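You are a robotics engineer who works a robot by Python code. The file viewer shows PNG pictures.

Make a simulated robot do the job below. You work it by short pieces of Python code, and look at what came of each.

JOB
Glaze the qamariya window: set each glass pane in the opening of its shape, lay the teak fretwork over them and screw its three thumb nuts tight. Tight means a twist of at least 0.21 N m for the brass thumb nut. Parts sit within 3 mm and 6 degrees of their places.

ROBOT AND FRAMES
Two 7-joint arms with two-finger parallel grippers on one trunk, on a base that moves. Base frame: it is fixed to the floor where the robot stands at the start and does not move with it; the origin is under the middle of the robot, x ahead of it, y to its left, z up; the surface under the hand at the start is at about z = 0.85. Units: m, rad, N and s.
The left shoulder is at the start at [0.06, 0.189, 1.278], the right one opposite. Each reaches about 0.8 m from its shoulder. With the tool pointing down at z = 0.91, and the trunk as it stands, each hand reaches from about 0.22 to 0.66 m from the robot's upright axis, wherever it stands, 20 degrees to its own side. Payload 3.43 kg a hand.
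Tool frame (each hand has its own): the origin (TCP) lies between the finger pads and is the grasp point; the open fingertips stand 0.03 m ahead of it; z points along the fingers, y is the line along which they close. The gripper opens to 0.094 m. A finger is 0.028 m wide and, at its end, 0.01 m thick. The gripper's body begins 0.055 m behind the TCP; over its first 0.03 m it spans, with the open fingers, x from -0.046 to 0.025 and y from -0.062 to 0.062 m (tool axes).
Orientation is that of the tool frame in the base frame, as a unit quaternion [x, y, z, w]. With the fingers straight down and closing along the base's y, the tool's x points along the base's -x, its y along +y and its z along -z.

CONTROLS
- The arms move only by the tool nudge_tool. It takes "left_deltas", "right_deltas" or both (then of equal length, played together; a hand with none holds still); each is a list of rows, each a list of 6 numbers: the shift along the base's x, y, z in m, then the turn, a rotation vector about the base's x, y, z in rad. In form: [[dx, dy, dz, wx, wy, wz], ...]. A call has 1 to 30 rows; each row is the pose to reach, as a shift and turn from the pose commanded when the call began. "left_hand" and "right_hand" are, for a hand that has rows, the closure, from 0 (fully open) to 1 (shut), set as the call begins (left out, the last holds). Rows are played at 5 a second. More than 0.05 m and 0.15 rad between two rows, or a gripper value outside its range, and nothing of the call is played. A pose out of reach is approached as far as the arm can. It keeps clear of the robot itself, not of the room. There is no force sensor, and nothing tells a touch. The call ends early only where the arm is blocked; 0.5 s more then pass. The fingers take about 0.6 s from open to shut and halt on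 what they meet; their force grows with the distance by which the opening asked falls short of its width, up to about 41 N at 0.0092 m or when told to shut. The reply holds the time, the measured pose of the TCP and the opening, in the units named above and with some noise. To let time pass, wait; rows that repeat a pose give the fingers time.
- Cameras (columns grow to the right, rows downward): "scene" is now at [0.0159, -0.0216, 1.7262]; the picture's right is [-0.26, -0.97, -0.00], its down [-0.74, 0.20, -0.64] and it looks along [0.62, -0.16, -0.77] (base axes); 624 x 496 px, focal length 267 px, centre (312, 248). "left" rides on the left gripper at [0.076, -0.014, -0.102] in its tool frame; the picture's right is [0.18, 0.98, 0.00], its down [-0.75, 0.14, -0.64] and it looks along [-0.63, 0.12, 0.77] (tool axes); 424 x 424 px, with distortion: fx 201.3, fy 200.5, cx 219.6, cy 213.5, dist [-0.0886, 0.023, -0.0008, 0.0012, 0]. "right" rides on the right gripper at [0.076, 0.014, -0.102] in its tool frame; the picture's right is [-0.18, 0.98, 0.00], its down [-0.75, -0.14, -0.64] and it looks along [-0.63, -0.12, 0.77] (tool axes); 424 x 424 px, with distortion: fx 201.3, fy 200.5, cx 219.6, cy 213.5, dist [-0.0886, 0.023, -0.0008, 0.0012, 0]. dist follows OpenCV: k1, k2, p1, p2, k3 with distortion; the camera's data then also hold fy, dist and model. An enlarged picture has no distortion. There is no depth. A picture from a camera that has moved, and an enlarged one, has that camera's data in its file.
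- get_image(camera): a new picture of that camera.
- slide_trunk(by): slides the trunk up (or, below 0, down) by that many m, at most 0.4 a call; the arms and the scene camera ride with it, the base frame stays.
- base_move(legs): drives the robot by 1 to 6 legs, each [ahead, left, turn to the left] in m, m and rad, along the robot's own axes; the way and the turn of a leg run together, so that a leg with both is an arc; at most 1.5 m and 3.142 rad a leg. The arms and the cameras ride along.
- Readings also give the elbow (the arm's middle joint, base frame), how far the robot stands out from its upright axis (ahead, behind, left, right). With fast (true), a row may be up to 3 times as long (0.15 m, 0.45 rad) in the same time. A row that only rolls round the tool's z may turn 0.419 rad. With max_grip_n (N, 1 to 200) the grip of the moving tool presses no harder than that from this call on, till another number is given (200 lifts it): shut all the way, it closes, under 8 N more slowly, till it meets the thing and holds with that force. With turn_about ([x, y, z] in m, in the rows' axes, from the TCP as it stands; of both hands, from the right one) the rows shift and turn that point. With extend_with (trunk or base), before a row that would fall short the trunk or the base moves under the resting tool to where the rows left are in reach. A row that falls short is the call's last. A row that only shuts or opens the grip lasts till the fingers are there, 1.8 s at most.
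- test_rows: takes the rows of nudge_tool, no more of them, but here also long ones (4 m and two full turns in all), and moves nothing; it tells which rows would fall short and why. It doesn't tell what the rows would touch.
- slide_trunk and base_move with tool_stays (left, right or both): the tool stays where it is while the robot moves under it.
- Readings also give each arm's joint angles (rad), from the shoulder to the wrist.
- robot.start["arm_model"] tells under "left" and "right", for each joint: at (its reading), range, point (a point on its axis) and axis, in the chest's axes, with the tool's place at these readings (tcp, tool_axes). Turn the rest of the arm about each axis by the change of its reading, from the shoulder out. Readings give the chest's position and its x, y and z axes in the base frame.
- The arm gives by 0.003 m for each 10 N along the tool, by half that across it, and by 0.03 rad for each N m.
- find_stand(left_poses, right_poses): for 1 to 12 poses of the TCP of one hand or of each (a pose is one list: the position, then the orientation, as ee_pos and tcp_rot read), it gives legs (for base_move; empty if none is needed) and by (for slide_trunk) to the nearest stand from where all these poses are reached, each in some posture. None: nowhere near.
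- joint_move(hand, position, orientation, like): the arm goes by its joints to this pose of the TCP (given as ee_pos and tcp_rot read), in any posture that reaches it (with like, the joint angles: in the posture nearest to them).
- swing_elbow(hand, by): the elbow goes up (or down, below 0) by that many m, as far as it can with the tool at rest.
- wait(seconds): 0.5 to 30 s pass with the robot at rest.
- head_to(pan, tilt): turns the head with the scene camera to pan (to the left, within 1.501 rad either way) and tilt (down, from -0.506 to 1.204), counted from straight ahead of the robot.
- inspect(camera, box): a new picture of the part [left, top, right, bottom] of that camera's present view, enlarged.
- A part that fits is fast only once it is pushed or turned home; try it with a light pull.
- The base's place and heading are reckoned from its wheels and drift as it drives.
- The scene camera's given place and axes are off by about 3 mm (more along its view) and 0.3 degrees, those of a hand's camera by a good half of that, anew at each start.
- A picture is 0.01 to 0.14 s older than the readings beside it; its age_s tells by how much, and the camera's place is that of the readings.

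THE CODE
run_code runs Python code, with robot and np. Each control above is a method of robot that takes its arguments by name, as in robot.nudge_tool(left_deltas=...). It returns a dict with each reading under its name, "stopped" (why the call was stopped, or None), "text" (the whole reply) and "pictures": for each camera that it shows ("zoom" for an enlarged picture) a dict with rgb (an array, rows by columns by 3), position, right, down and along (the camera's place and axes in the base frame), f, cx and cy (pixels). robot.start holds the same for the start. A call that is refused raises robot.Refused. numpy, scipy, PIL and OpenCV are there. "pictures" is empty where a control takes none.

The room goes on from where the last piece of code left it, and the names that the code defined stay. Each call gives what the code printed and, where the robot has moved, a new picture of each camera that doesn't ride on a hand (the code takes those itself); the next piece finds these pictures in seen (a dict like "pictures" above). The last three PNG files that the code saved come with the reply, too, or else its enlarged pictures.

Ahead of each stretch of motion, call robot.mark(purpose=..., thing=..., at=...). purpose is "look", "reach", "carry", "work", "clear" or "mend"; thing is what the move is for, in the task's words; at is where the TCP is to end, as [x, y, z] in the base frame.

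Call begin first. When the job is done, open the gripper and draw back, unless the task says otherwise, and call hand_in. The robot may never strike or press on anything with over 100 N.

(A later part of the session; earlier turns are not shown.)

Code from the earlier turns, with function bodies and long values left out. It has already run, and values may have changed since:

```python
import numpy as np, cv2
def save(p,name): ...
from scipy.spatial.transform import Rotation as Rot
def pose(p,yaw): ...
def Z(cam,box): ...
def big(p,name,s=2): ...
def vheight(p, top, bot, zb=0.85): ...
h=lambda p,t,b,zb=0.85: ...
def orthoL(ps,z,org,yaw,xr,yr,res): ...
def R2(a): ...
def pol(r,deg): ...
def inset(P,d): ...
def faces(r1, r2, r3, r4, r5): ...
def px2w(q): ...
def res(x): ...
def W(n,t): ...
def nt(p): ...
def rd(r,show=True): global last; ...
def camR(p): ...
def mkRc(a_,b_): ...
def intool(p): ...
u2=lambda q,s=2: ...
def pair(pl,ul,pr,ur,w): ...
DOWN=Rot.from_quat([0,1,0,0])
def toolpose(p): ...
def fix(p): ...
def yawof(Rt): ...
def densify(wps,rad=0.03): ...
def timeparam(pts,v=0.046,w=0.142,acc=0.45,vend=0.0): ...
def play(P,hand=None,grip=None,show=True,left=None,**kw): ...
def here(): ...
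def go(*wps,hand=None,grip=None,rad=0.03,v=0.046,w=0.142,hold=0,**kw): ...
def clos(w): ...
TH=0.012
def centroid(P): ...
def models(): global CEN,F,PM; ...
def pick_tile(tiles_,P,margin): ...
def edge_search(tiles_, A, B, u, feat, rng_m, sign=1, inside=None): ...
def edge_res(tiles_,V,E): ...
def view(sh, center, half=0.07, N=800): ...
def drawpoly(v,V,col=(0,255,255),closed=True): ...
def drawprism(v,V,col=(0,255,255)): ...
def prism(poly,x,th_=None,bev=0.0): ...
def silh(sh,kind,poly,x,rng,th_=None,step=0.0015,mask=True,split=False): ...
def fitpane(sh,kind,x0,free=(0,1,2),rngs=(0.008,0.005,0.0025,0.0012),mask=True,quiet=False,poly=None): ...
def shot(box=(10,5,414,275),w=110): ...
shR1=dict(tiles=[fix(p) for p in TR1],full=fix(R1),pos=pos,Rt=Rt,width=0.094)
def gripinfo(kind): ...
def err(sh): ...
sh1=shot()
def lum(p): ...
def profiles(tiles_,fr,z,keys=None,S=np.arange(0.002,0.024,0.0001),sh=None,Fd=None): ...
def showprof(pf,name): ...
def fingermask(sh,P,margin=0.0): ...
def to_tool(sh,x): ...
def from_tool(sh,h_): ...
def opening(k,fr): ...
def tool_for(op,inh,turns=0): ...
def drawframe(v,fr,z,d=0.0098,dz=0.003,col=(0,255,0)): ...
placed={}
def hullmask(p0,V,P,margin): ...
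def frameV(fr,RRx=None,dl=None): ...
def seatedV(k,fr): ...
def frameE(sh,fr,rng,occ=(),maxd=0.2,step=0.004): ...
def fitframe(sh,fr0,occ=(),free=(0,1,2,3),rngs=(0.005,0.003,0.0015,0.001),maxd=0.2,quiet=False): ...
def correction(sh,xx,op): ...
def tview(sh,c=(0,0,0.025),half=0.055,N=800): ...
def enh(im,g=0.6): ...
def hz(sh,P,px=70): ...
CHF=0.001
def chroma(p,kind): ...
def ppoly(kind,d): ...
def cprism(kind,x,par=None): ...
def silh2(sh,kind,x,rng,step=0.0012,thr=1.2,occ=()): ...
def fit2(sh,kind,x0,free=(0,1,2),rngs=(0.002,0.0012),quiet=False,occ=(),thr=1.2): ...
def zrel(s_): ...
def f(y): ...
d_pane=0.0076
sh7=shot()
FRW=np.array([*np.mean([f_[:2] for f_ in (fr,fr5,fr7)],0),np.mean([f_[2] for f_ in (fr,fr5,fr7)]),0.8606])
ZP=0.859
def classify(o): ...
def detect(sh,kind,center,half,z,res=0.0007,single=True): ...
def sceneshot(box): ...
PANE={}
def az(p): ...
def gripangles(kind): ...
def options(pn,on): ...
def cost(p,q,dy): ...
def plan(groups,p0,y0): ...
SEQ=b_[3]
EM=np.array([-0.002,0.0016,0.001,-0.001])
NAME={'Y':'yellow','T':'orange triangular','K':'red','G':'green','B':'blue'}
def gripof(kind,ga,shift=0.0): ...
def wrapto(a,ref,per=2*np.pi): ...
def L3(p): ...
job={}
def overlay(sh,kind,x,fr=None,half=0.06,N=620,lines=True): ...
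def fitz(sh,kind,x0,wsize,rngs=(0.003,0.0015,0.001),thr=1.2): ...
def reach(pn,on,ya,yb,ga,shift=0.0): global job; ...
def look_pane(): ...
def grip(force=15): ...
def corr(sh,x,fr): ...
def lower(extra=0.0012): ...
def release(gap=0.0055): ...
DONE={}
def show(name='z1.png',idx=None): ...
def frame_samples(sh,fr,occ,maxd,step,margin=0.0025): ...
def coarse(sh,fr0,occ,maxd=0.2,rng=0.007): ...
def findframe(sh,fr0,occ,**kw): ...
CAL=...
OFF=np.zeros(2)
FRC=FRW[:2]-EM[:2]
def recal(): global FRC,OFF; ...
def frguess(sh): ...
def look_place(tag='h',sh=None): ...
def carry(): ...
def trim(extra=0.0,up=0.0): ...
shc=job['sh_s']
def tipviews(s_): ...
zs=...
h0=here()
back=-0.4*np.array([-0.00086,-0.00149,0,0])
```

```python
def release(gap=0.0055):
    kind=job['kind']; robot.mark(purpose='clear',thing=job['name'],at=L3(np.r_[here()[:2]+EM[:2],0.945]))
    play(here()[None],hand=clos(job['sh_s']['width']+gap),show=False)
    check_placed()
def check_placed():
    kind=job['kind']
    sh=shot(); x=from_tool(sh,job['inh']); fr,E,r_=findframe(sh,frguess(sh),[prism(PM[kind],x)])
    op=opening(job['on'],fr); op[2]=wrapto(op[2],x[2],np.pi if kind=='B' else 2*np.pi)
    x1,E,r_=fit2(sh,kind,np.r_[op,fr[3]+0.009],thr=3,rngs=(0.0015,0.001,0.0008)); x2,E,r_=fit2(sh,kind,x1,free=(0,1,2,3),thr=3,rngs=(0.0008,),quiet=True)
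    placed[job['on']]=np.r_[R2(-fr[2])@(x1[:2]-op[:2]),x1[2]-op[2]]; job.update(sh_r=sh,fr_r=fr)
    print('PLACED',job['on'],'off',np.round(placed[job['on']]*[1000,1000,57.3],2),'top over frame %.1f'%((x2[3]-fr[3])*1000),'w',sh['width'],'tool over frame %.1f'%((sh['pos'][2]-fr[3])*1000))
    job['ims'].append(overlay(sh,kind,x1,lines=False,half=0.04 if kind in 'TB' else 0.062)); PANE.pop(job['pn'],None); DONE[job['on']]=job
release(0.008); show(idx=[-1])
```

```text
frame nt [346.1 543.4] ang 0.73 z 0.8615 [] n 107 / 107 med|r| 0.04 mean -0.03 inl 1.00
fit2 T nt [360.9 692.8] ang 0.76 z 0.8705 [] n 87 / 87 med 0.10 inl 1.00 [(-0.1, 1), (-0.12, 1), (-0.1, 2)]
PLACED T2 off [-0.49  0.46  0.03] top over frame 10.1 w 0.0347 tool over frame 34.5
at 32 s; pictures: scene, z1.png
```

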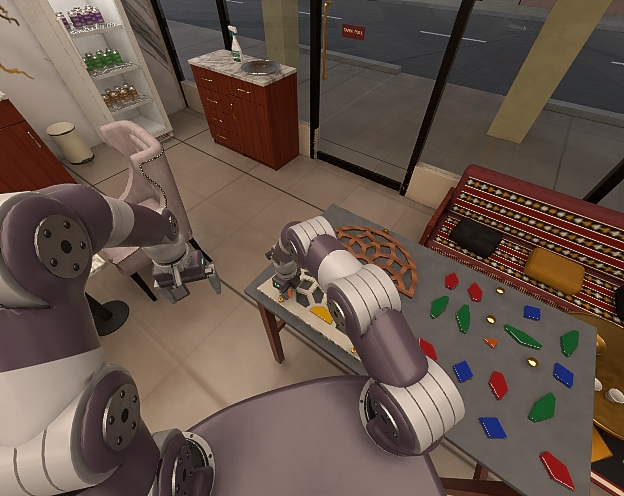

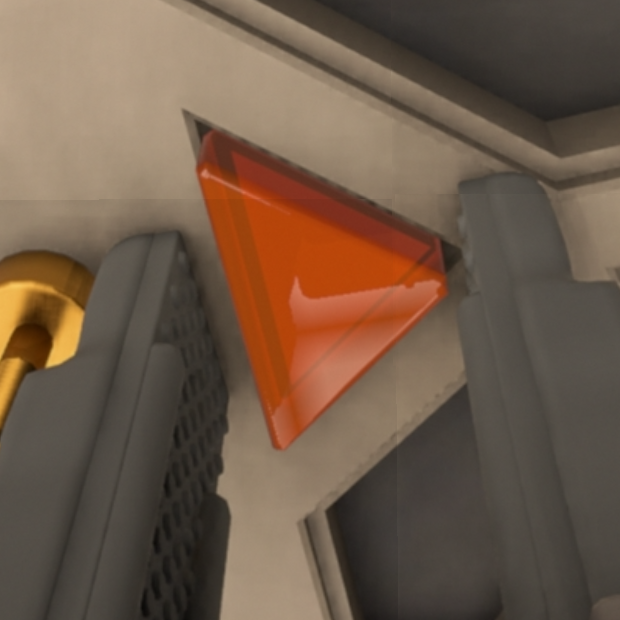

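```python
DPC=np.array([0.0034,0.0004,0.001]); CAL=[(y,p+R2(y)@np.array([-0.0021,0.0004])) for y,p in CAL]; recal()
TIP=0.0347; ZG=0.8866; ZH=0.907; ZC=0.95; ZA=0.93
DK={'Y':0,'T':-0.0001,'K':0,'G':0,'B':0}
def cprism(kind,x,par=None):
    d,c,t=(d_pane+DK[kind],CHF,TH) if par is None else par
    key=(kind,d,c)
    if key not in _pc: _pc[key]=ppoly(kind,d+c),ppoly(kind,d)
    Pi,Po=_pc[key]; n=len(Po)
    V=np.vstack([np.c_[Pi,np.zeros(n)],np.c_[Po,np.full(n,-c)],np.c_[Po,np.full(n,-t+c)],np.c_[Pi,np.full(n,-t)]])
    Rm=Rot.from_euler('z',x[2]).as_matrix()
    if len(x)>4: Rm=Rot.from_rotvec([x[4],x[5],0]).as_matrix()@Rm
    return V@Rm.T+np.array([x[0],x[1],x[3]])
_pc={}
def fingermask(sh,P,margin=0.0):
    o=(sh['full']['position']-sh['pos'])@sh['Rt']; Q=(P-sh['pos'])@sh['Rt']; w=sh['width']/2; m=np.zeros(len(P),bool)
    boxes=[((-0.05,-0.072,-0.12),(0.029,0.072,-0.050))]
    for s_ in (-1,1):
        for z0,z1,t0_,tk,xw in ((0.005,0.0355,0.0008,0.0135,0.0155),(-0.055,0.016,-0.0012,0.025,0.0168)):
            ys=sorted([s_*(w+t0_),s_*(w+tk)]); boxes.append(((-xw,ys[0],z0),(xw,ys[1],z1)))
    d=Q-o
    for lo,hi in boxes:
        lo=np.array(lo)-margin;hi=np.array(hi)+margin
        with np.errstate(divide='ignore',invalid='ignore'): t0=(lo-o)/d;t1=(hi-o)/d
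        tn=np.minimum(t0,t1).max(1);tf=np.maximum(t0,t1).min(1); m|=(tn<tf)&(tn<0.99)&(tf>0)
    return m
def go(*wps,hand=None,grip=None,rad=0.03,v=0.046,w=0.142,hold=0,tail=(),**kw):
    wps=[np.array(w_,float) for w_ in wps]; end=wps[-1].copy()
    if len(tail): wps[-1]=end+[0,0,tail[0],0]
    P=timeparam(densify([here()]+wps,rad),v,w)
    if len(tail): P=np.vstack([P]+[end+[0,0,t_,0] for t_ in list(tail[1:])+[0]])
    if hold: P=np.vstack([P]+[P[-1:]]*hold)
    return play(P,hand,grip,**kw)
def reach(pn,on,ya,yb,ga,shift=0.0):
    global job
    kind=pn[0]; g,w=gripof(kind,ga,shift); job=dict(pn=pn,on=on,ya=ya,yb=yb,ga=ga,kind=kind,g=g,w=w,ims=[],shift=shift,name=NAME[kind]+' glass pane')
    x=PANE[pn]; gp=x[:2]+R2(x[2])@g; tg=np.r_[gp,ZA,ya]-EM; h0=here()
    robot.mark(purpose='reach',thing=job['name'],at=L3(np.r_[gp,0.887]))
    go(np.r_[h0[:2],0.947,h0[3]],np.r_[tg[:2],0.947,tg[3]],tg,rad=0.04,tail=(0.003,))
    look_pane()
def grip(force=15):
    assert job['okA']; sh=job['sh_a']; x=job['xa']; kind=job['kind']; gp=x[:2]+R2(x[2])@job['g']; h0=here()
    tg=np.r_[h0[:2]+gp-sh['pos'][:2],ZG,h0[3]+wrapto(x[2]+job['ga']-sh['yaw'],0)]
    robot.mark(purpose='reach',thing=job['name'],at=L3(tg+EM))
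    far=np.linalg.norm(tg[:2]-h0[:2])>0.008 or abs(tg[3]-h0[3])>0.15
    go(np.r_[tg[:2],ZG+0.024,tg[3]],tg,hand=clos(min(0.094,job['w']+0.02)),v=0.02 if far else 0.014,rad=0.012,show=False)
    play(here()[None],hand=1.0,grip=force)
    look_grip()
def look_grip():
    x=job['xa']; kind=job['kind']; gp=x[:2]+R2(x[2])@job['g']
    sh=shot(); x0=x.copy(); x0[:2]=x[:2]+sh['pos'][:2]-gp; x0[3]=sh['pos'][2]-(ZG+0.0006-ZP)
    x1,E,r_=fitz(sh,kind,x0,0.5 if kind=='T' else 0.7); inh=to_tool(sh,x1); job.update(sh_g=sh,inh=inh)
    job['okG']=np.mean(abs(r_)<0.4)>0.75 and abs(sh['width']-job['w'])<0.005 and 0.0262<inh[2]<0.0305
    print('in hand',np.round(inh[:3]*1000,2),'ang err %.2f'%np.degrees(wrapto(inh[3]+job['ga'],0)),'w',sh['width'],round(job['w'],4),job['okG']); job['ims'].append(overlay(sh,kind,x1))
def carry():
    assert job['okG']; inh=job['inh']; kind=job['kind']; op=opening(job['on'],np.r_[FRC+R2(job['yb'])@OFF,FRW[2]])
    yaw=wrapto(op[2]-inh[3],job['yb'],np.pi if kind=='B' else 2*np.pi); Rt=(Rot.from_euler('z',yaw)*DOWN).as_matrix()
    tg=np.r_[op[:2]-(Rt@inh[:3])[:2],ZH-EM[2],yaw]; h0=here()
    robot.mark(purpose='carry',thing=job['name'],at=L3(np.r_[tg[:2]+EM[:2],0.898]))
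    go(np.r_[h0[:2],ZC,h0[3]],np.r_[tg[:2],ZC,tg[3]],tg,rad=0.04,tail=(0.008,0.003,0.001))
    look_place()
    if job['okH']: CAL.append((job['sh_h']['cmd'][3],job['fr_h'][:2]-err(job['sh_h'])[:2])); recal()
def lower(extra=0.0008):
    assert job['okH']; h0=here(); cr,dz=job['cr'],job['dz']; D=dz-extra
    play(np.array([h0+cr*a+[0,0,D*b,0] for a,b in ((0.8,0.1),(1,0.35),(1,0.7),(1,0.93),(1,1))]),show=False)
    look_place('s'); job['okS']=job['okH'] and np.linalg.norm(job['cr'][:2])<0.0009 and job['dz']>-0.002
reach(*SEQ[1]); grip(); carry(); show()
```

```text
cal [348.1 547.2] [-0.2 -1. ] res 0.7
t 36.7 pos [ 0.4217 -0.4603  0.9285] yaw(tab) -57.46 z-axis [0.0005 0.0028] w 0.0347 j [1.333, 1.1, 0.346, 1.061, 0.002, 0.635, 0.571] stopped None
fit2 T nt [625.3  52.6] ang 212.71 z 0.8600 [] n 89 / 89 med 0.07 inl 1.00 [(-0.07, 2), (-0.08, 2), (-0.11, 1)]
   size says dz 1.7 mm
score 1.13 moved [-1.1 -0.5  0.3] err [-1.8  2.1  2.  -2.1] True
t 40.7 pos [ 0.4218 -0.4626  0.886 ] yaw(tab) -57.05 z-axis [0.0049 0.0035] w 0.0263 j [1.337, 1.239, 0.325, 0.956, 0.009, 0.621, 0.552] stopped None
fit2 T nt [625.   53.8] ang 212.64 z 0.8592 [] n 67 / 67 med 0.03 inl 1.00 [(-0.03, 2), (-0.0, 2), (0.02, 1)]
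   size says dz 0.3 mm
in hand [ 0.73  3.91 28.06] ang err -0.27 w 0.0263 0.0287 True
t 46.1 pos [ 0.5442 -0.0494  0.9068] yaw(tab) 91.12 z-axis [-0.0013  0.0038] w 0.0263 j [0.286, 0.635, 0.855, 1.826, -0.009, -0.173, -0.967] stopped None
fit2 T nt [365.9 398.3] ang 360.87 z 0.8791 [] n 66 / 67 med 0.02 inl 1.00 [(0.02, 2), (0.01, 2), (0.0, 1)]
frame nt [345.5 548.8] ang 0.83 z 0.8611 [] n 95 / 95 med|r| 0.03 mean -0.02 inl 1.00
slip [0.04 0.05 0.   0.09] corr [0.91 2.16 0.   0.06] dz -9.0 True
cal [347.9 547.6] [ 0.1 -0.9] res 1.4
at 46 s; pictures: scene, z1.png
```

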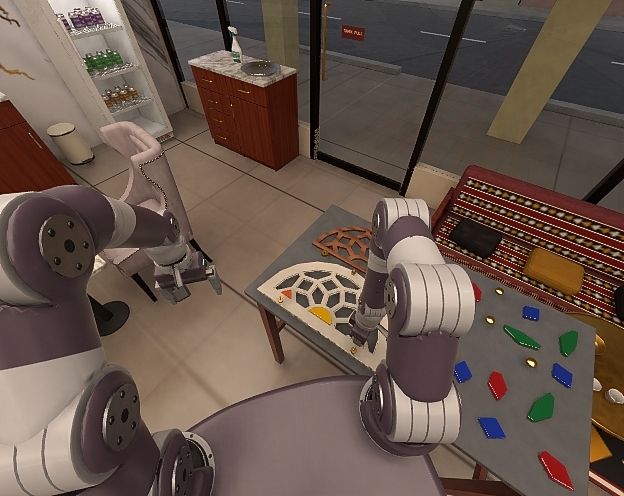

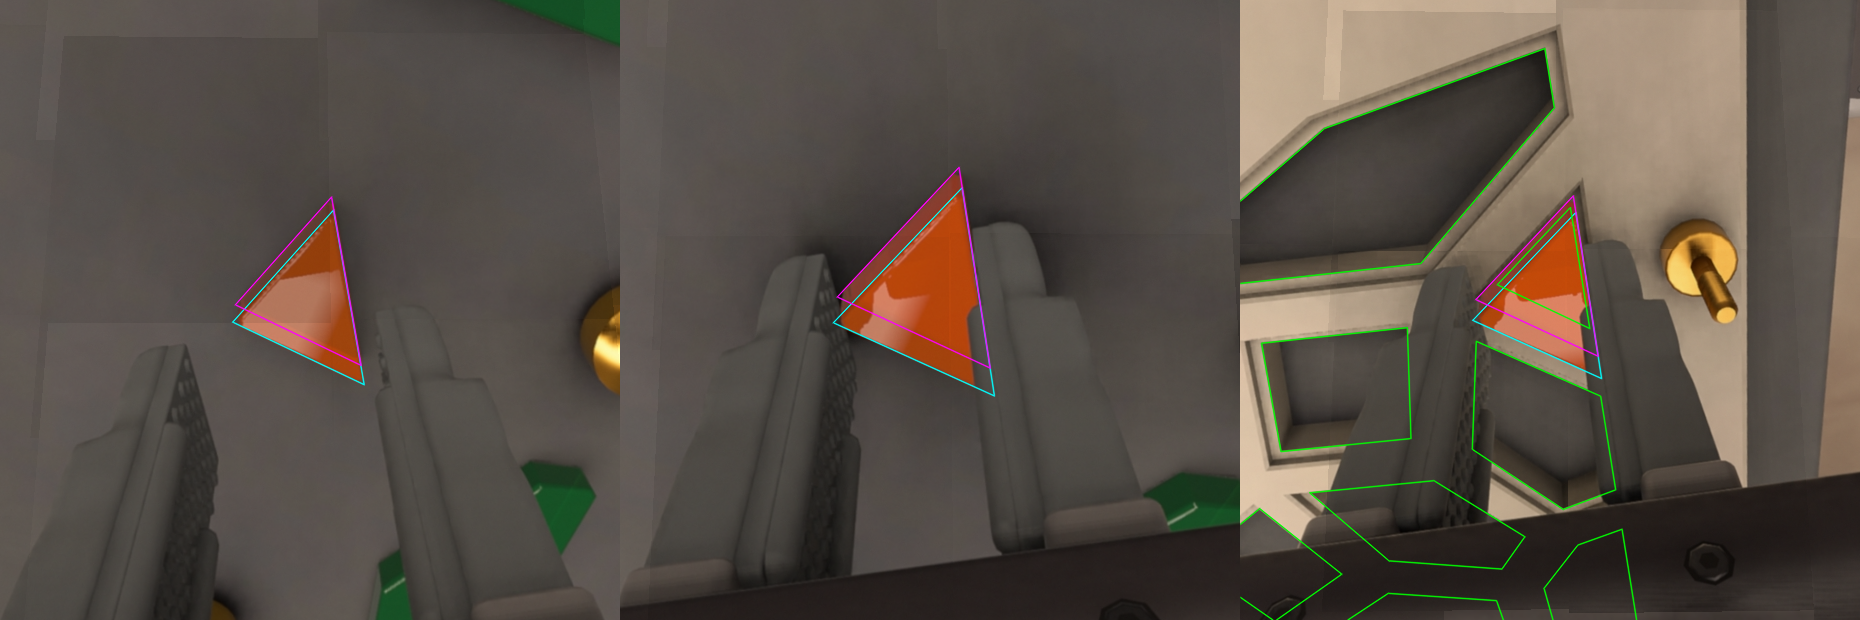

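```python
lower(); print(job['okS'])
if job['okS']: release(0.008)
show(idx=[-2,-1])
```

```text
fit2 T nt [365.6 401.2] ang 360.82 z 0.8713 [] n 67 / 67 med 0.05 inl 1.00 [(-0.06, 2), (-0.02, 2), (-0.04, 1)]
frame nt [345.9 549.4] ang 0.87 z 0.8622 [] n 94 / 94 med|r| 0.03 mean -0.02 inl 1.00
slip [ 0.13 -0.03 -0.    0.  ] corr [-0.38 -0.09  0.    0.05] dz -0.1 True
True
frame nt [347.  548.1] ang 0.83 z 0.8615 [] n 91 / 91 med|r| 0.03 mean -0.03 inl 1.00
fit2 T nt [366.4 399.9] ang 361.01 z 0.8705 [] n 89 / 89 med 0.09 inl 1.00 [(-0.08, 2), (-0.09, 2), (-0.11, 1)]
PLACED T1 off [0.09 0.37 0.18] top over frame 10.1 w 0.0345 tool over frame 35.4
at 48 s; pictures: scene, z1.png
```

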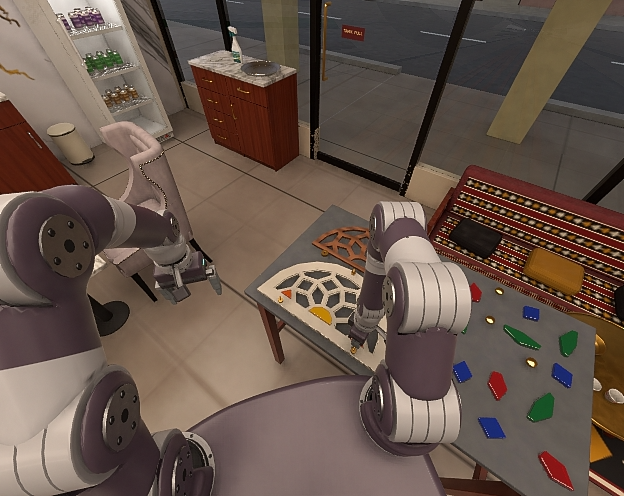

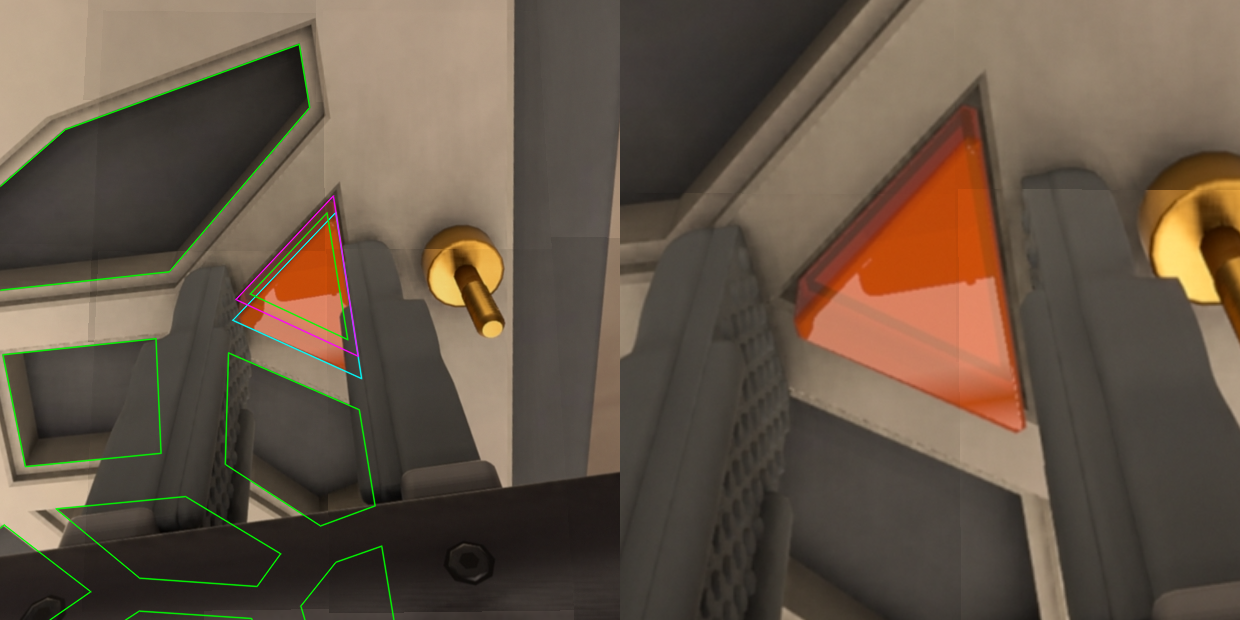

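```python
def gripof(kind,ga,shift=0.0):
    a=ga-np.pi/2; ax=np.array([np.cos(a),np.sin(a)]); s_=PM[kind]@ax
    return ax*(s_.max()+s_.min())/2+np.array([0,shift]), s_.max()-s_.min()
reach(*SEQ[2],shift=-0.005); grip(); carry(); show()
```

```text
t 50.9 pos [ 0.3127 -0.3897  0.929 ] yaw(tab) 104.89 z-axis [-0.0063 -0.0009] w 0.0345 j [1.552, 0.888, 0.471, 1.443, -0.019, 0.337, -2.461] stopped None
fit2 K nt [504.5   2.6] ang 194.65 z 0.8593 [] n 131 / 131 med 0.12 inl 1.00 [(-0.25, 1), (-0.15, 1), (-0.08, 2), (-0.13, 2), (-0.05, 1)]
   size says dz 1.2 mm
score 0.94 moved [-2.6 -2.1 -0.1] err [-3.4  1.   0.9 -3.9] True
t 54.3 pos [ 0.3125 -0.3893  0.8868] yaw(tab) 104.69 z-axis [-0.0027  0.0009] w 0.0793 j [1.553, 1.018, 0.473, 1.347, -0.003, 0.304, -2.477] stopped None
fit2 K nt [503.7   2.7] ang 194.77 z 0.8603 [] n 151 / 151 med 0.05 inl 1.00 [(-0.12, 1), (0.0, 1), (0.0, 2), (-0.07, 2), (0.13, 1)]
   size says dz 0.4 mm
in hand [ 5.94 -3.88 27.91] ang err 0.12 w 0.0793 0.0818 True
t 59.7 pos [0.7408 0.0904 0.9054] yaw(tab) -17.15 z-axis [0. 0.] w 0.0793 j [-0.171, 0.915, 0.632, 1.15, 0.005, 0.443, 1.367] stopped None
fit2 K nt [373.4 640.1] ang 72.94 z 0.8771 [] n 151 / 151 med 0.08 inl 1.00 [(0.06, 1), (0.11, 1), (0.08, 2), (0.07, 2), (0.16, 1)]
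frame nt [346.4 547.5] ang 0.72 z 0.8601 [] n 51 / 51 med|r| 0.03 mean -0.01 inl 1.00
slip [-0.04 -0.05  0.    0.1 ] corr [ 0.81 -1.53  0.   -0.12] dz -8.0 True
cal [348.2 547.4] [ 0.4 -0.7] res 1.4
at 60 s; pictures: scene, z1.png
```

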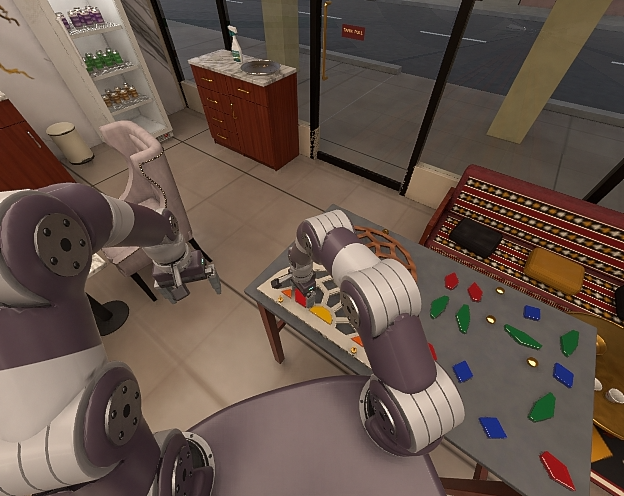

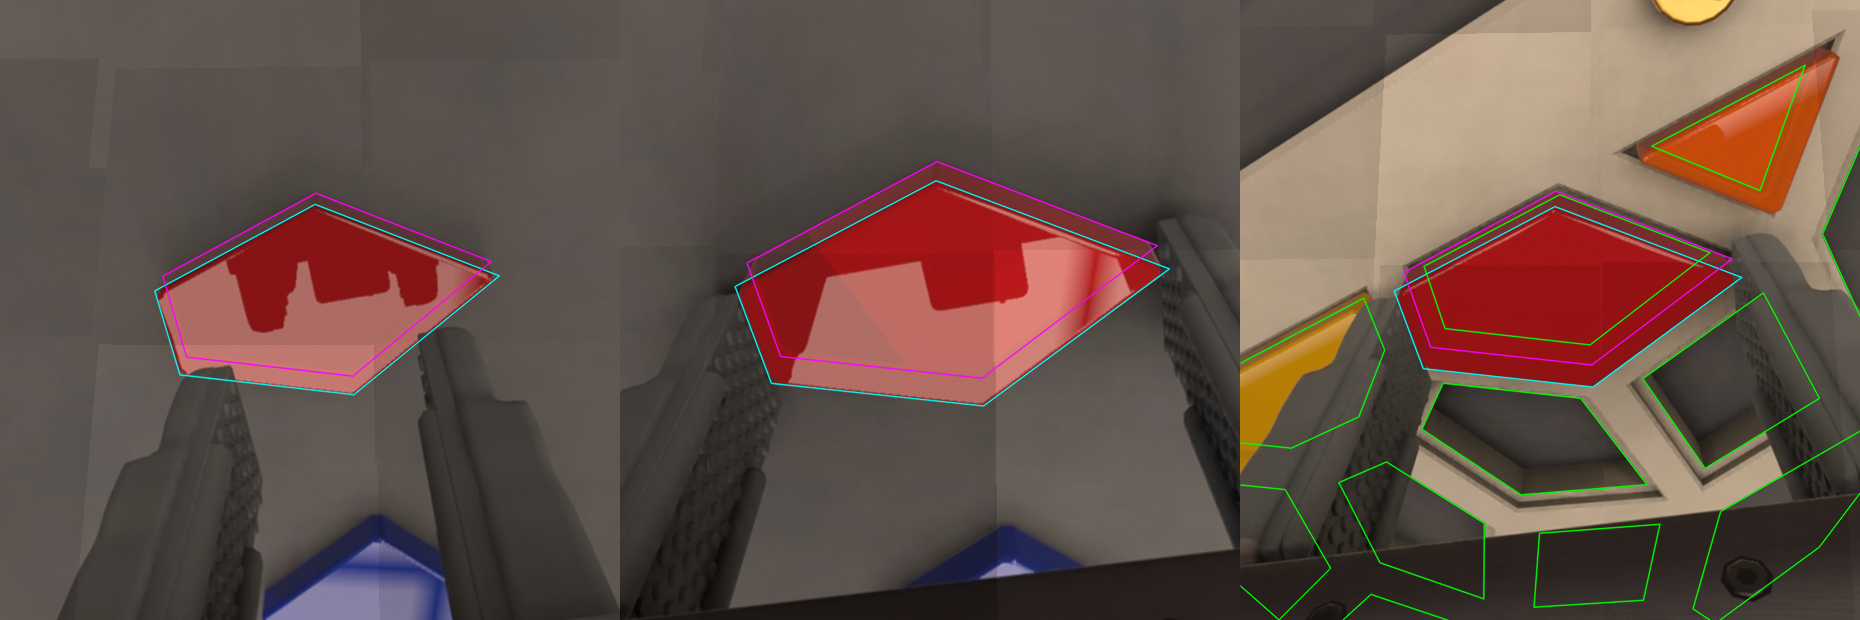

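```python
lower(0.0); print(job['okS'])
if job['okS']:
    release(); show('z0.png',idx=[-2,-1])
    reach(*SEQ[3]); grip(); carry(); show()
else: show()
```

```text
fit2 K nt [376.3 638.7] ang 73.01 z 0.8717 [] n 151 / 151 med 0.03 inl 1.00 [(0.01, 1), (0.07, 1), (0.03, 2), (0.04, 2), (0.1, 1)]
frame nt [347.3 546.5] ang 0.81 z 0.8618 [] n 46 / 46 med|r| 0.03 mean -0.02 inl 1.00
slip [-0.06 -0.03 -0.    0.18] corr [-0.18  0.4   0.   -0.02] dz -0.9 True
True
frame nt [346.5 546.7] ang 0.85 z 0.8622 [] n 45 / 45 med|r| 0.03 mean -0.02 inl 1.00
fit2 K nt [375.9 638.7] ang 72.90 z 0.8712 [] n 151 / 151 med 0.10 inl 1.00 [(-0.12, 1), (-0.09, 1), (-0.09, 2), (-0.09, 2), (-0.1, 1)]
PLACED K5 off [ 0.89 -0.39  0.06] top over frame 9.5 w 0.0843 tool over frame 35.3
t 64.7 pos [ 0.4633 -0.2464  0.9285] yaw(tab) -32.24 z-axis [0.0013 0.0015] w 0.0843 j [1.044, 0.538, 0.89, 1.604, 0.023, 0.108, 0.396] stopped None
fit2 K nt [473.1 211.6] ang 57.83 z 0.8584 [] n 151 / 151 med 0.05 inl 1.00 [(-0.08, 1), (-0.04, 1), (-0.04, 2), (-0.08, 2), (0.0, 1)]
   size says dz 0.5 mm
score 0.99 moved [-0.6  0.6  0.3] err [-1.4 -0.3 -0.5  1.6] True
t 68.6 pos [ 0.463  -0.2436  0.8864] yaw(tab) -32.16 z-axis [0.0011 0.0071] w 0.0793 j [1.04, 0.672, 0.918, 1.504, 0.049, 0.051, 0.375] stopped None
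fit2 K nt [474.2 212.3] ang 57.46 z 0.8586 [] n 151 / 151 med 0.04 inl 1.00 [(-0.08, 1), (-0.0, 1), (0.02, 2), (-0.04, 2), (0.08, 1)]
   size says dz 0.2 mm
in hand [-2.12 -3.84 28.04] ang err -0.12 w 0.0793 0.0818 True
t 73.0 pos [0.7429 0.0361 0.906 ] yaw(tab) -52.79 z-axis [0.0004 0.0028] w 0.0793 j [-0.045, 0.927, 0.586, 1.203, 0.002, 0.424, 1.866] stopped None
fit2 K nt [423.7 603.9] ang 37.00 z 0.8797 [] n 151 / 151 med 0.06 inl 1.00 [(-0.11, 1), (0.04, 1), (0.03, 2), (-0.06, 2), (0.19, 1)]
frame nt [346.3 545.1] ang 0.72 z 0.8624 [] n 100 / 133 med|r| 0.04 mean -0.04 inl 1.00
slip [-0.09 -0.1   0.    0.13] corr [-0.87 -0.76  0.   -0.15] dz -8.3 True
cal [348.1 547.3] [ 0.6 -0.8] res 1.4
at 73 s; pictures: scene, z0.png, z1.png
```

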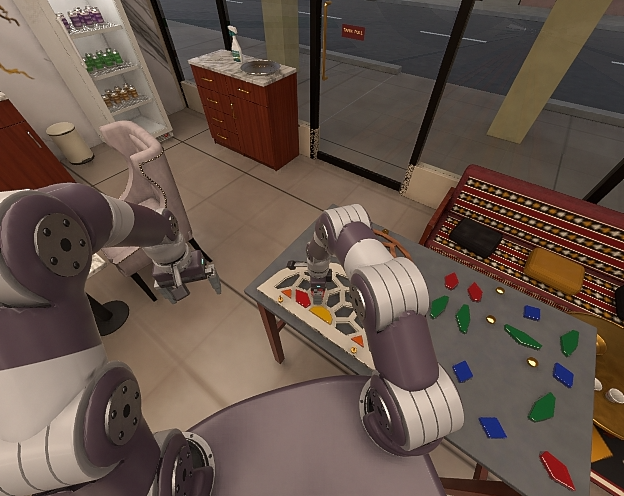

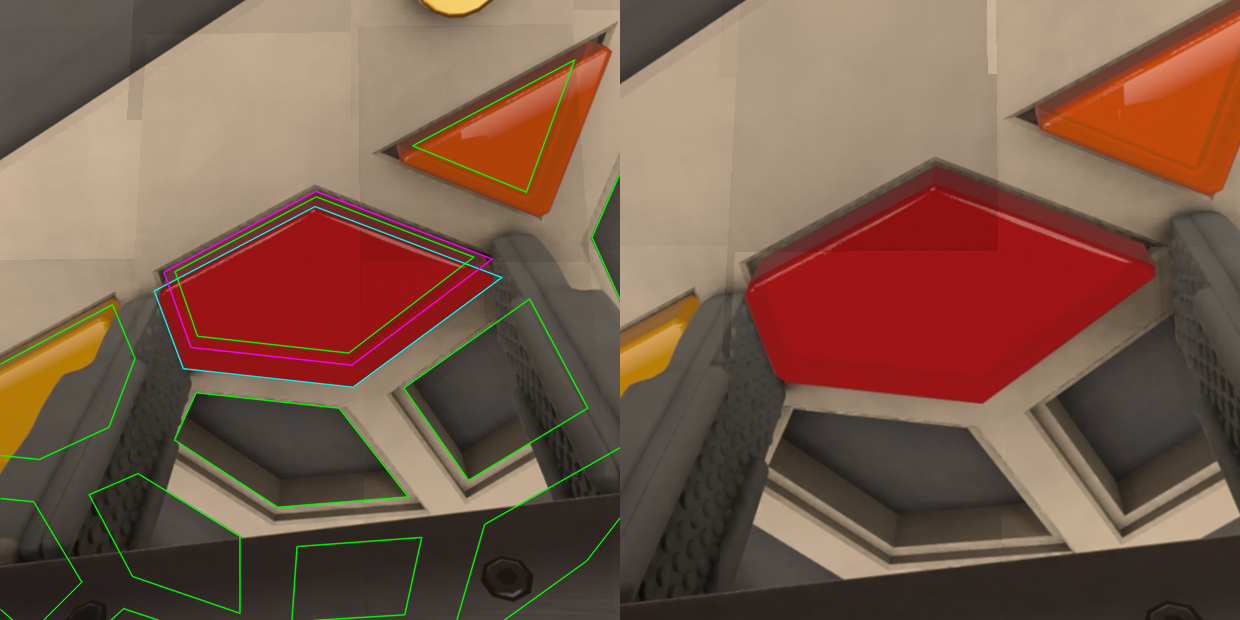

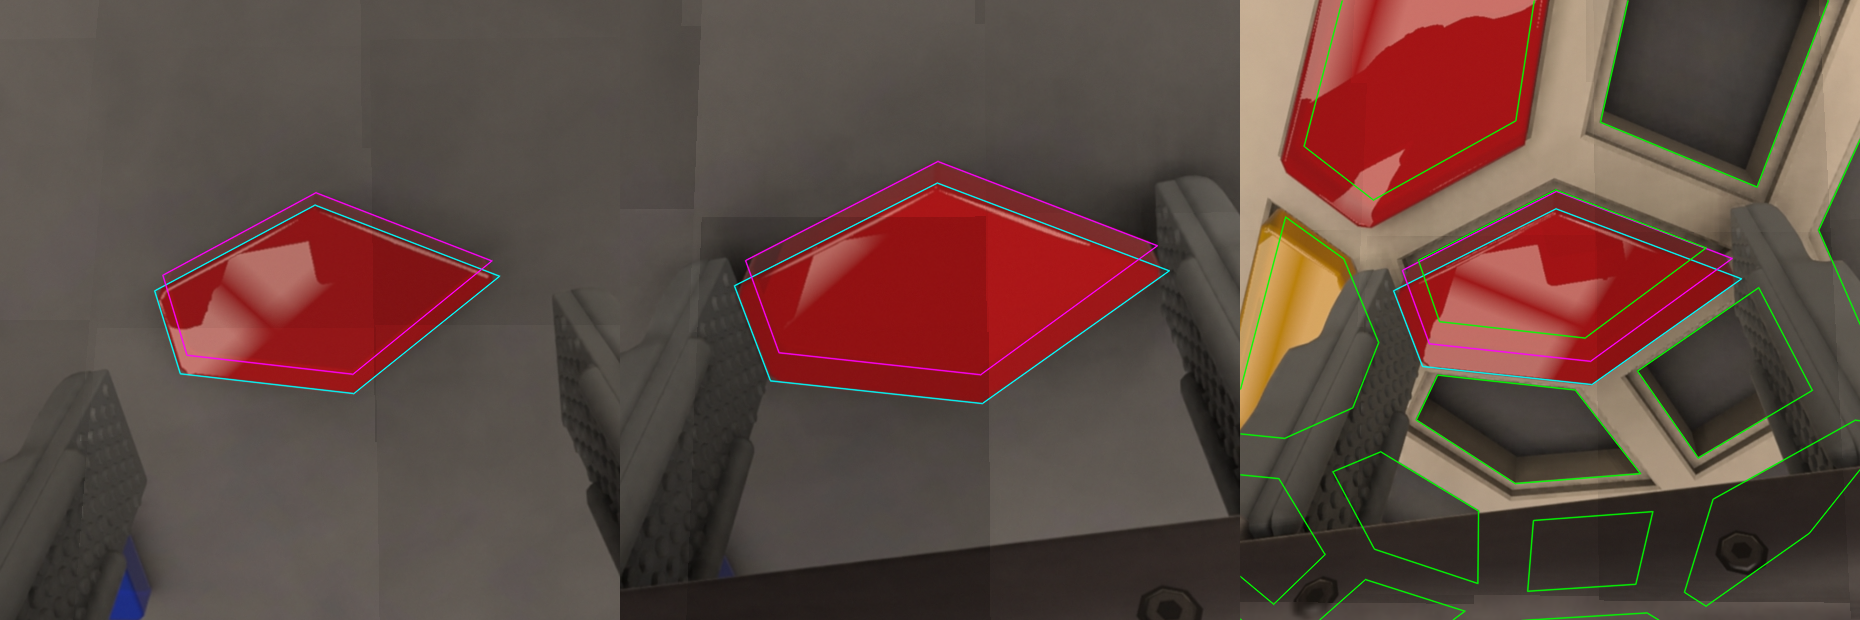

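```python
def cycle(nxt,shift=0.0,gap=0.0055):
    lower(-0.0007); print('seat ok',job['okS'])
    if not job['okS']: show(); return
    release(gap); show('z0.png',idx=[-2,-1])
    if nxt is None: return
    try: reach(*nxt,shift=shift); grip(); carry()
    finally: show()
cycle(SEQ[4])
```

```text
fit2 K nt [423.8 604.9] ang 37.03 z 0.8705 [] n 151 / 151 med 0.04 inl 1.00 [(-0.1, 1), (0.05, 1), (0.02, 2), (-0.04, 2), (0.17, 1)]
frame nt [346.6 547.3] ang 0.82 z 0.8606 [] n 86 / 120 med|r| 0.04 mean -0.04 inl 1.00
slip [-0.1  -0.08  0.    0.17] corr [ 0.28 -0.03  0.   -0.04] dz -0.9 True
seat ok True
frame nt [346.7 545.9] ang 0.87 z 0.8621 [] n 88 / 122 med|r| 0.05 mean -0.04 inl 1.00
fit2 K nt [424.  603.3] ang 37.02 z 0.8711 [] n 151 / 151 med 0.07 inl 1.00 [(-0.17, 1), (-0.05, 1), (-0.07, 2), (-0.09, 2), (-0.01, 1)]
PLACED K4 off [ 0.03 -0.64  0.15] top over frame 9.4 w 0.0844 tool over frame 36.4
t 79.8 pos [ 0.1065 -0.4004  0.9294] yaw(tab) -26.64 z-axis [0.0025 0.0031] w 0.0844 j [2.007, 0.881, 0.773, 0.845, 0.005, 0.646, -0.646] stopped None
fit2 K nt [ 384.2 -156.9] ang 243.92 z 0.8580 [] n 151 / 151 med 0.05 inl 1.00 [(-0.05, 2), (-0.01, 2), (0.01, 1), (-0.07, 1), (0.05, 1)]
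   size says dz 0.2 mm
score 0.97 moved [1.  0.6 0.6] err [ 0.8  3.2 -1.   1.8] True
t 83.1 pos [ 0.1053 -0.4026  0.8847] yaw(tab) -26.23 z-axis [0.0025 0.0031] w 0.079 j [2.011, 1.042, 0.728, 0.754, 0.005, 0.62, -0.656] stopped None
fit2 K nt [ 385.  -160.2] ang 243.82 z 0.8582 [] n 151 / 151 med 0.12 inl 1.00 [(-0.12, 2), (-0.09, 2), (-0.11, 1), (-0.16, 1), (-0.1, 1)]
   size says dz 2.1 mm
in hand [ 0.07  3.88 26.72] ang err 0.08 w 0.079 0.0818 True
t 88.7 pos [ 0.7096 -0.0192  0.9057] yaw(tab) 90.86 z-axis [ 0.0007 -0.0019] w 0.079 j [0.086, 0.71, 0.958, 1.061, -0.005, 0.408, -0.766] stopped None
fit2 K nt [443.4 548.6] ang 361.11 z 0.8801 [] n 133 / 151 med 0.12 inl 1.00 [(-0.1, 2), (-0.09, 2), (-0.15, 1), (-0.17, 1), (-0.15, 1)]
frame nt [346. 546.] ang 0.80 z 0.8620 [] n 168 / 296 med|r| 0.04 mean -0.03 inl 1.00
slip [ 0.13 -0.12  0.    0.26] corr [-1.58 -0.33  0.   -0.04] dz -9.1 True
cal [348.1 547.1] [ 0.4 -0.7] res 1.5
at 89 s; pictures: scene, z0.png, z1.png
```

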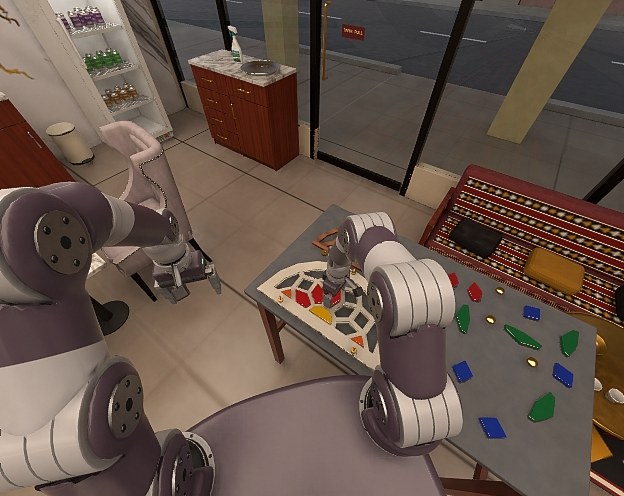

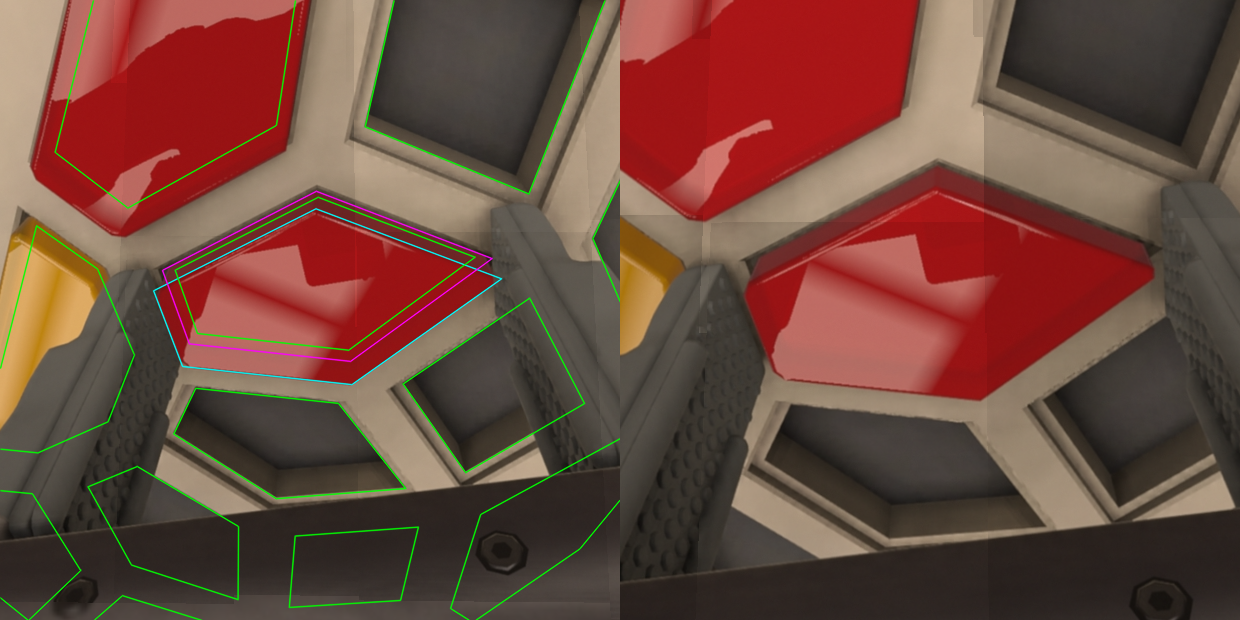

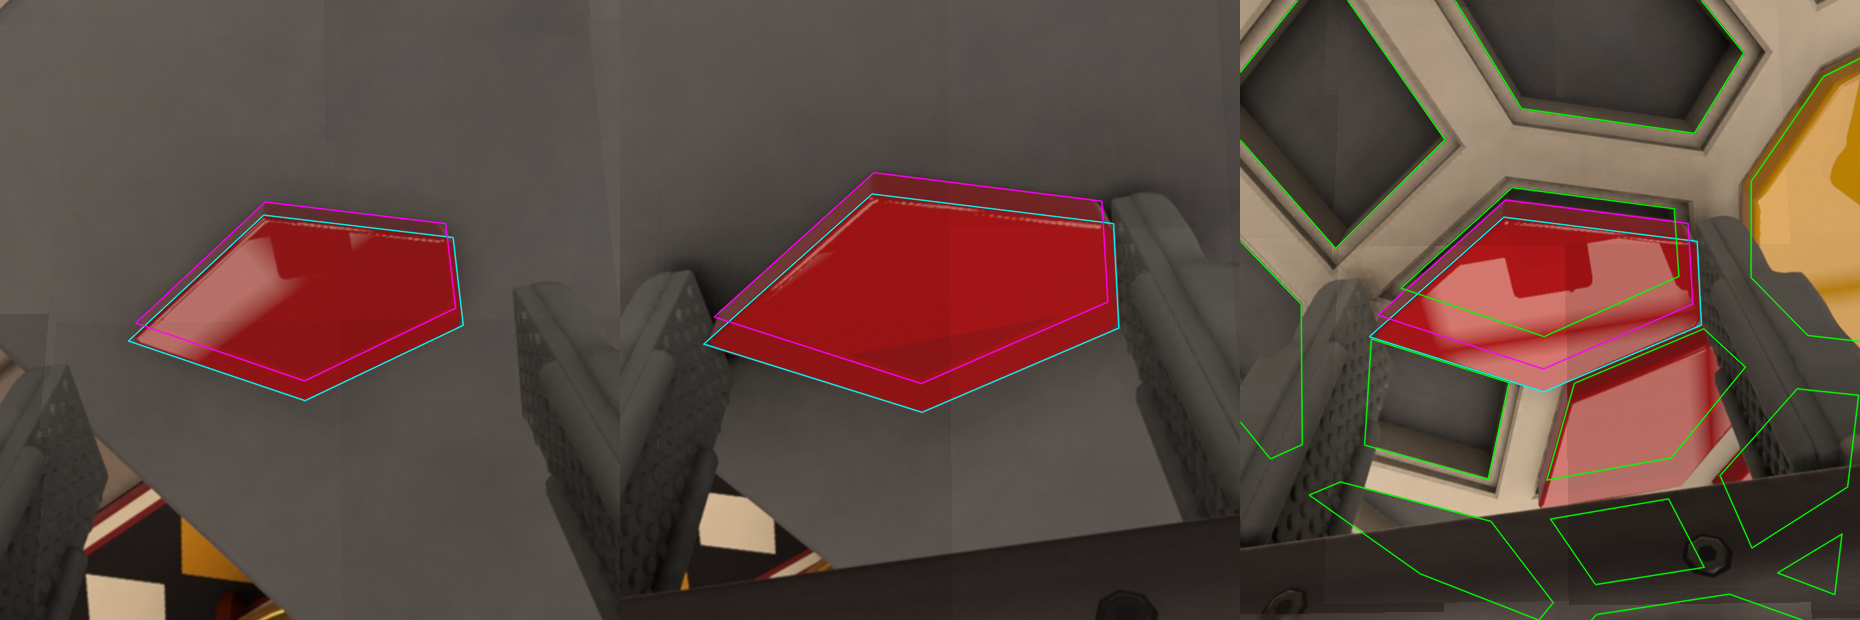

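```python
cycle(SEQ[5],shift=-0.005)
```

```text
fit2 K nt [442.3 548.1] ang 360.96 z 0.8722 [] n 151 / 151 med 0.07 inl 1.00 [(-0.1, 2), (-0.01, 2), (-0.1, 1), (-0.07, 1), (0.01, 1)]
frame nt [345.1 547.4] ang 0.81 z 0.8620 [] n 149 / 273 med|r| 0.05 mean -0.04 inl 1.00
slip [-0.03  0.07 -0.    0.13] corr [ 0.14  0.94  0.   -0.01] dz -1.2 True
seat ok False
at 90 s; pictures: scene, z1.png
```

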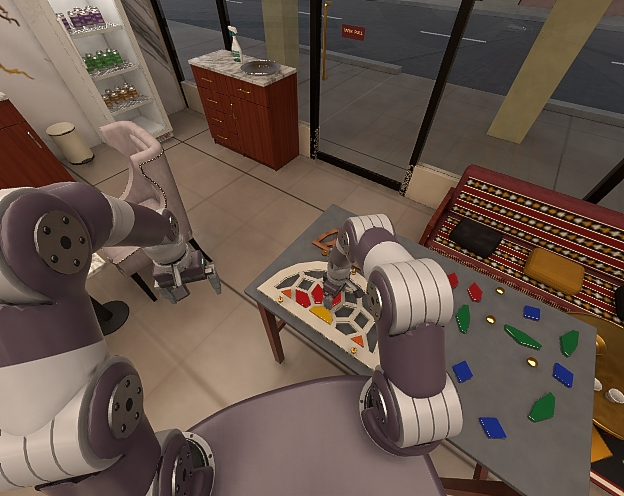

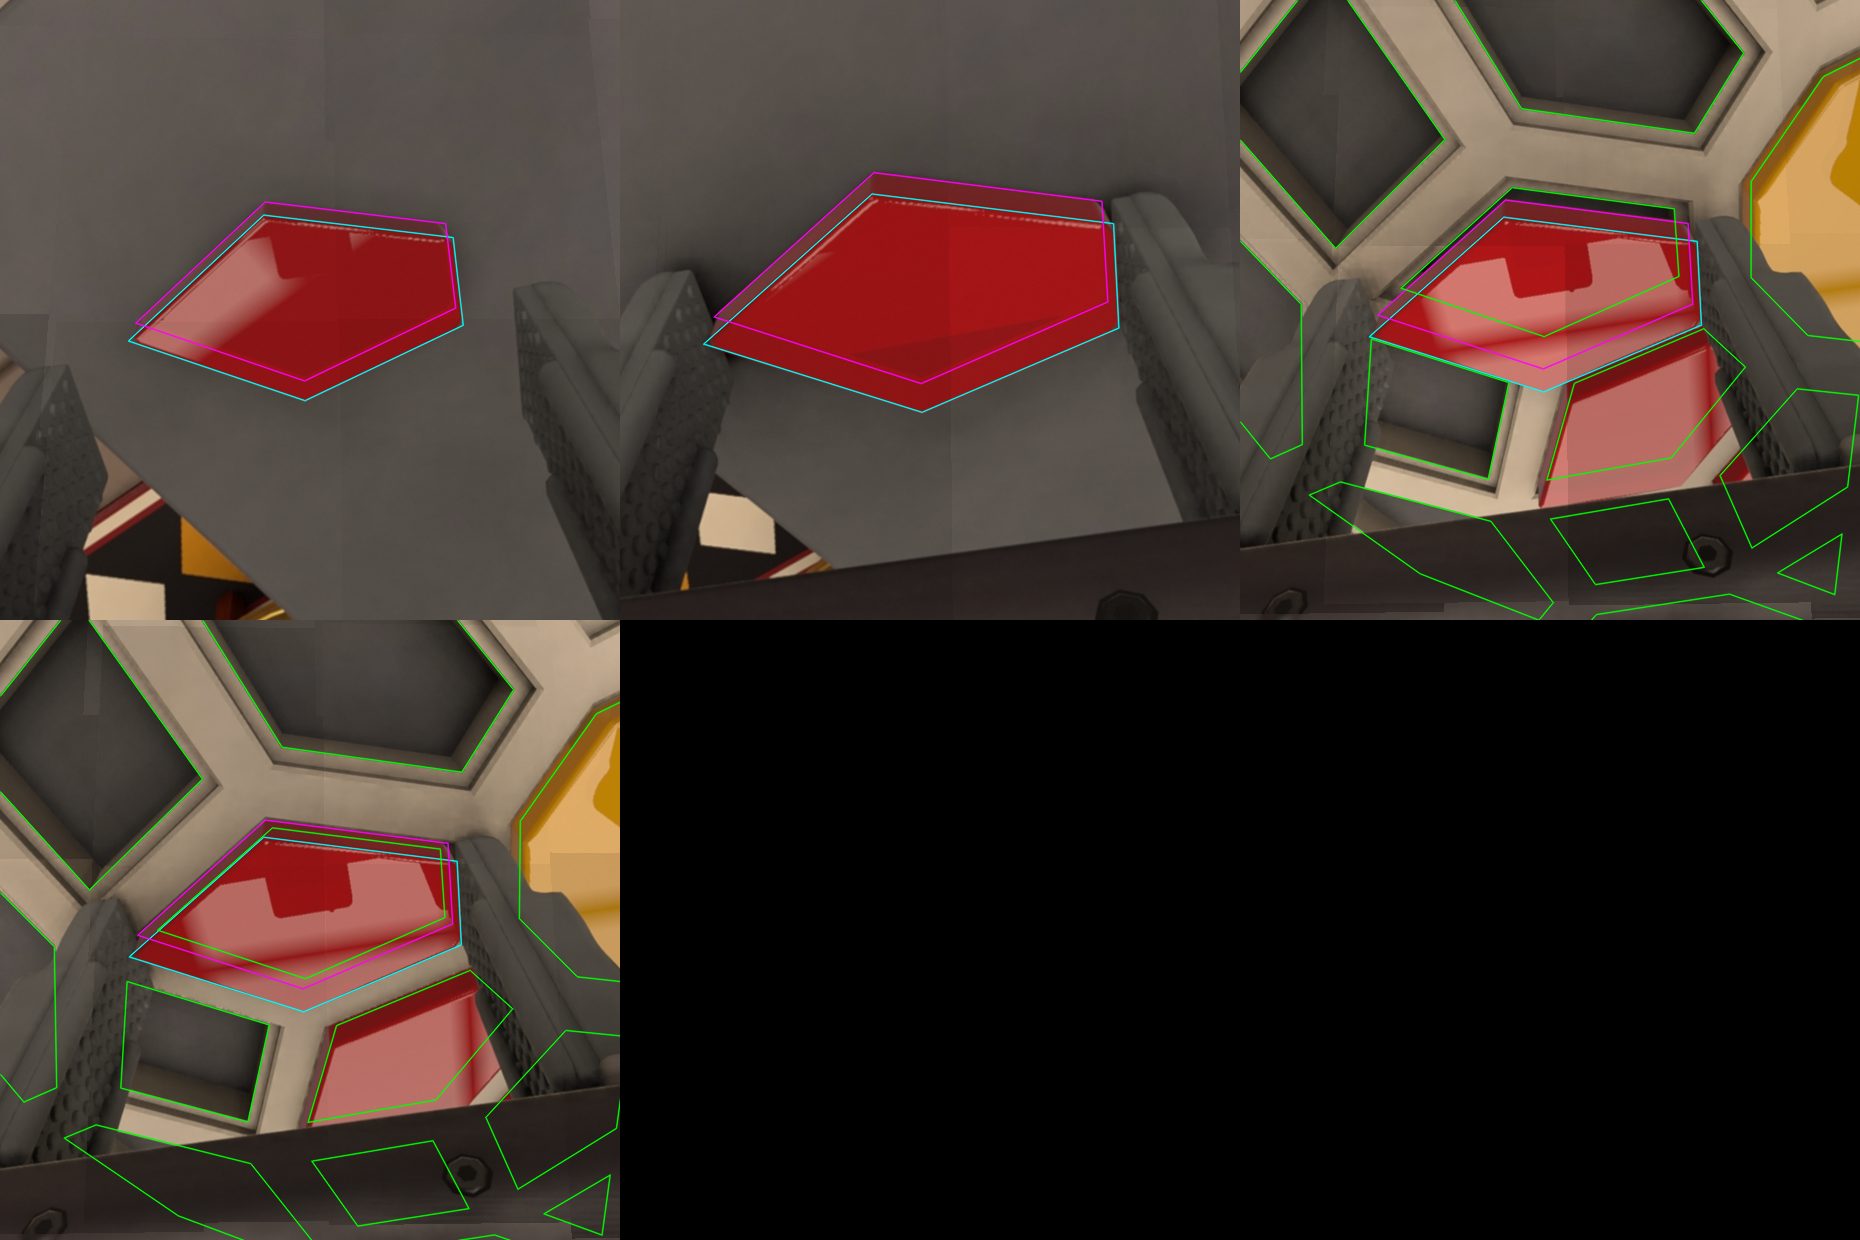

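```python
def lower(extra=0.0008):
    assert job['okH']; h0=here(); cr,dz=job['cr'],job['dz']; D=dz-extra
    play(np.array([h0+cr*a+[0,0,D*b,0] for a,b in ((0.8,0.1),(1,0.35),(1,0.7),(1,0.93),(1,1))]),show=False)
    look_place('s'); d_=np.linalg.norm(job['cr'][:2]); job['okS']=job['okH'] and ((d_<0.0009 and job['dz']>-0.0022) or (d_<0.0013 and job['dz']>-0.0015))
release(); show('z0.png',idx=[-2,-1])
try: reach(*SEQ[5],shift=-0.005); grip(); carry()
finally: show()
```

```text
frame nt [345.1 547.3] ang 0.82 z 0.8621 [] n 148 / 272 med|r| 0.05 mean -0.04 inl 1.00
fit2 K nt [442.2 548.3] ang 360.78 z 0.8711 [] n 151 / 151 med 0.04 inl 1.00 [(0.04, 2), (0.03, 2), (0.03, 1), (0.05, 1), (0.01, 1)]
PLACED K3 off [ 0.44 -0.38 -0.04] top over frame 8.8 w 0.0844 tool over frame 37.0
t 95.7 pos [ 0.2283 -0.4805  0.9283] yaw(tab) -21.16 z-axis [0.0012 0.0016] w 0.0844 j [1.723, 1.07, 0.576, 0.733, 0.003, 0.763, -0.454] stopped None
fit2 G nt [ 515.9 -112.4] ang 70.24 z 0.8577 [] n 192 / 192 med 0.09 inl 0.98 [(0.08, 1), (0.05, 1), (0.06, 1), (0.14, 2), (-0.14, 2), (0.11, 1)]
   size says dz -0.6 mm
score 0.97 moved [-0.5 -1.6  1.6] err [-0.6  2.1 -1.3  1.7] True
t 99.4 pos [ 0.2258 -0.483   0.8883] yaw(tab) -19.76 z-axis [0.0007 0.0044] w 0.0443 j [1.726, 1.23, 0.515, 0.641, 0.003, 0.759, -0.483] stopped None
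fit2 G nt [ 515.9 -113. ] ang 70.33 z 0.8585 [] n 187 / 187 med 0.10 inl 1.00 [(0.09, 1), (-0.07, 1), (0.08, 1), (0.1, 2), (-0.1, 2), (0.11, 1)]
   size says dz -1.2 mm
in hand [ 5.31  2.67 29.06] ang err 0.20 w 0.0443 0.0453 True
t 105.0 pos [0.8234 0.122  0.9061] yaw(tab) -17.31 z-axis [-0.0016  0.0011] w 0.0443 j [-0.204, 1.218, 0.496, 0.625, 0.002, 0.803, 1.405] stopped None
fit2 G nt [402.5 728.3] ang 72.66 z 0.8781 [] n 187 / 187 med 0.09 inl 1.00 [(0.1, 1), (-0.02, 1), (0.08, 1), (0.12, 2), (-0.02, 2), (0.07, 1)]
Traceback (most recent call last):
  File "code37", line 13, in look_place
    fr,E,r_=findframe(sh,frguess(sh),[prism(PM[kind],x)]); cr,dz=corr(sh,x,fr)
            ~~~~~~~~~^^^^^^^^^^^^^^^^^^^^^^^^^^^^^^^^^^^^
  File "code36", line 31, in findframe
    return fitframe(sh,coarse(sh,fr0,occ,**kw),occ,rngs=(0.0012,0.001,0.0008))
  File "code22", line 37, in fitframe
    E=frameE(sh,x,rng,occ,maxd)
  File "code22", line 27, in frameE
    ia,ib,u,ins=map(np.array,(ia,ib,u,ins)); P=V[ia]+(V[ib]-V[ia])*u[:,None]
                                               ~^^^^
IndexError: arrays used as indices must be of integer (or boolean) type
at 105 s; pictures: scene, z0.png, z1.png
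```

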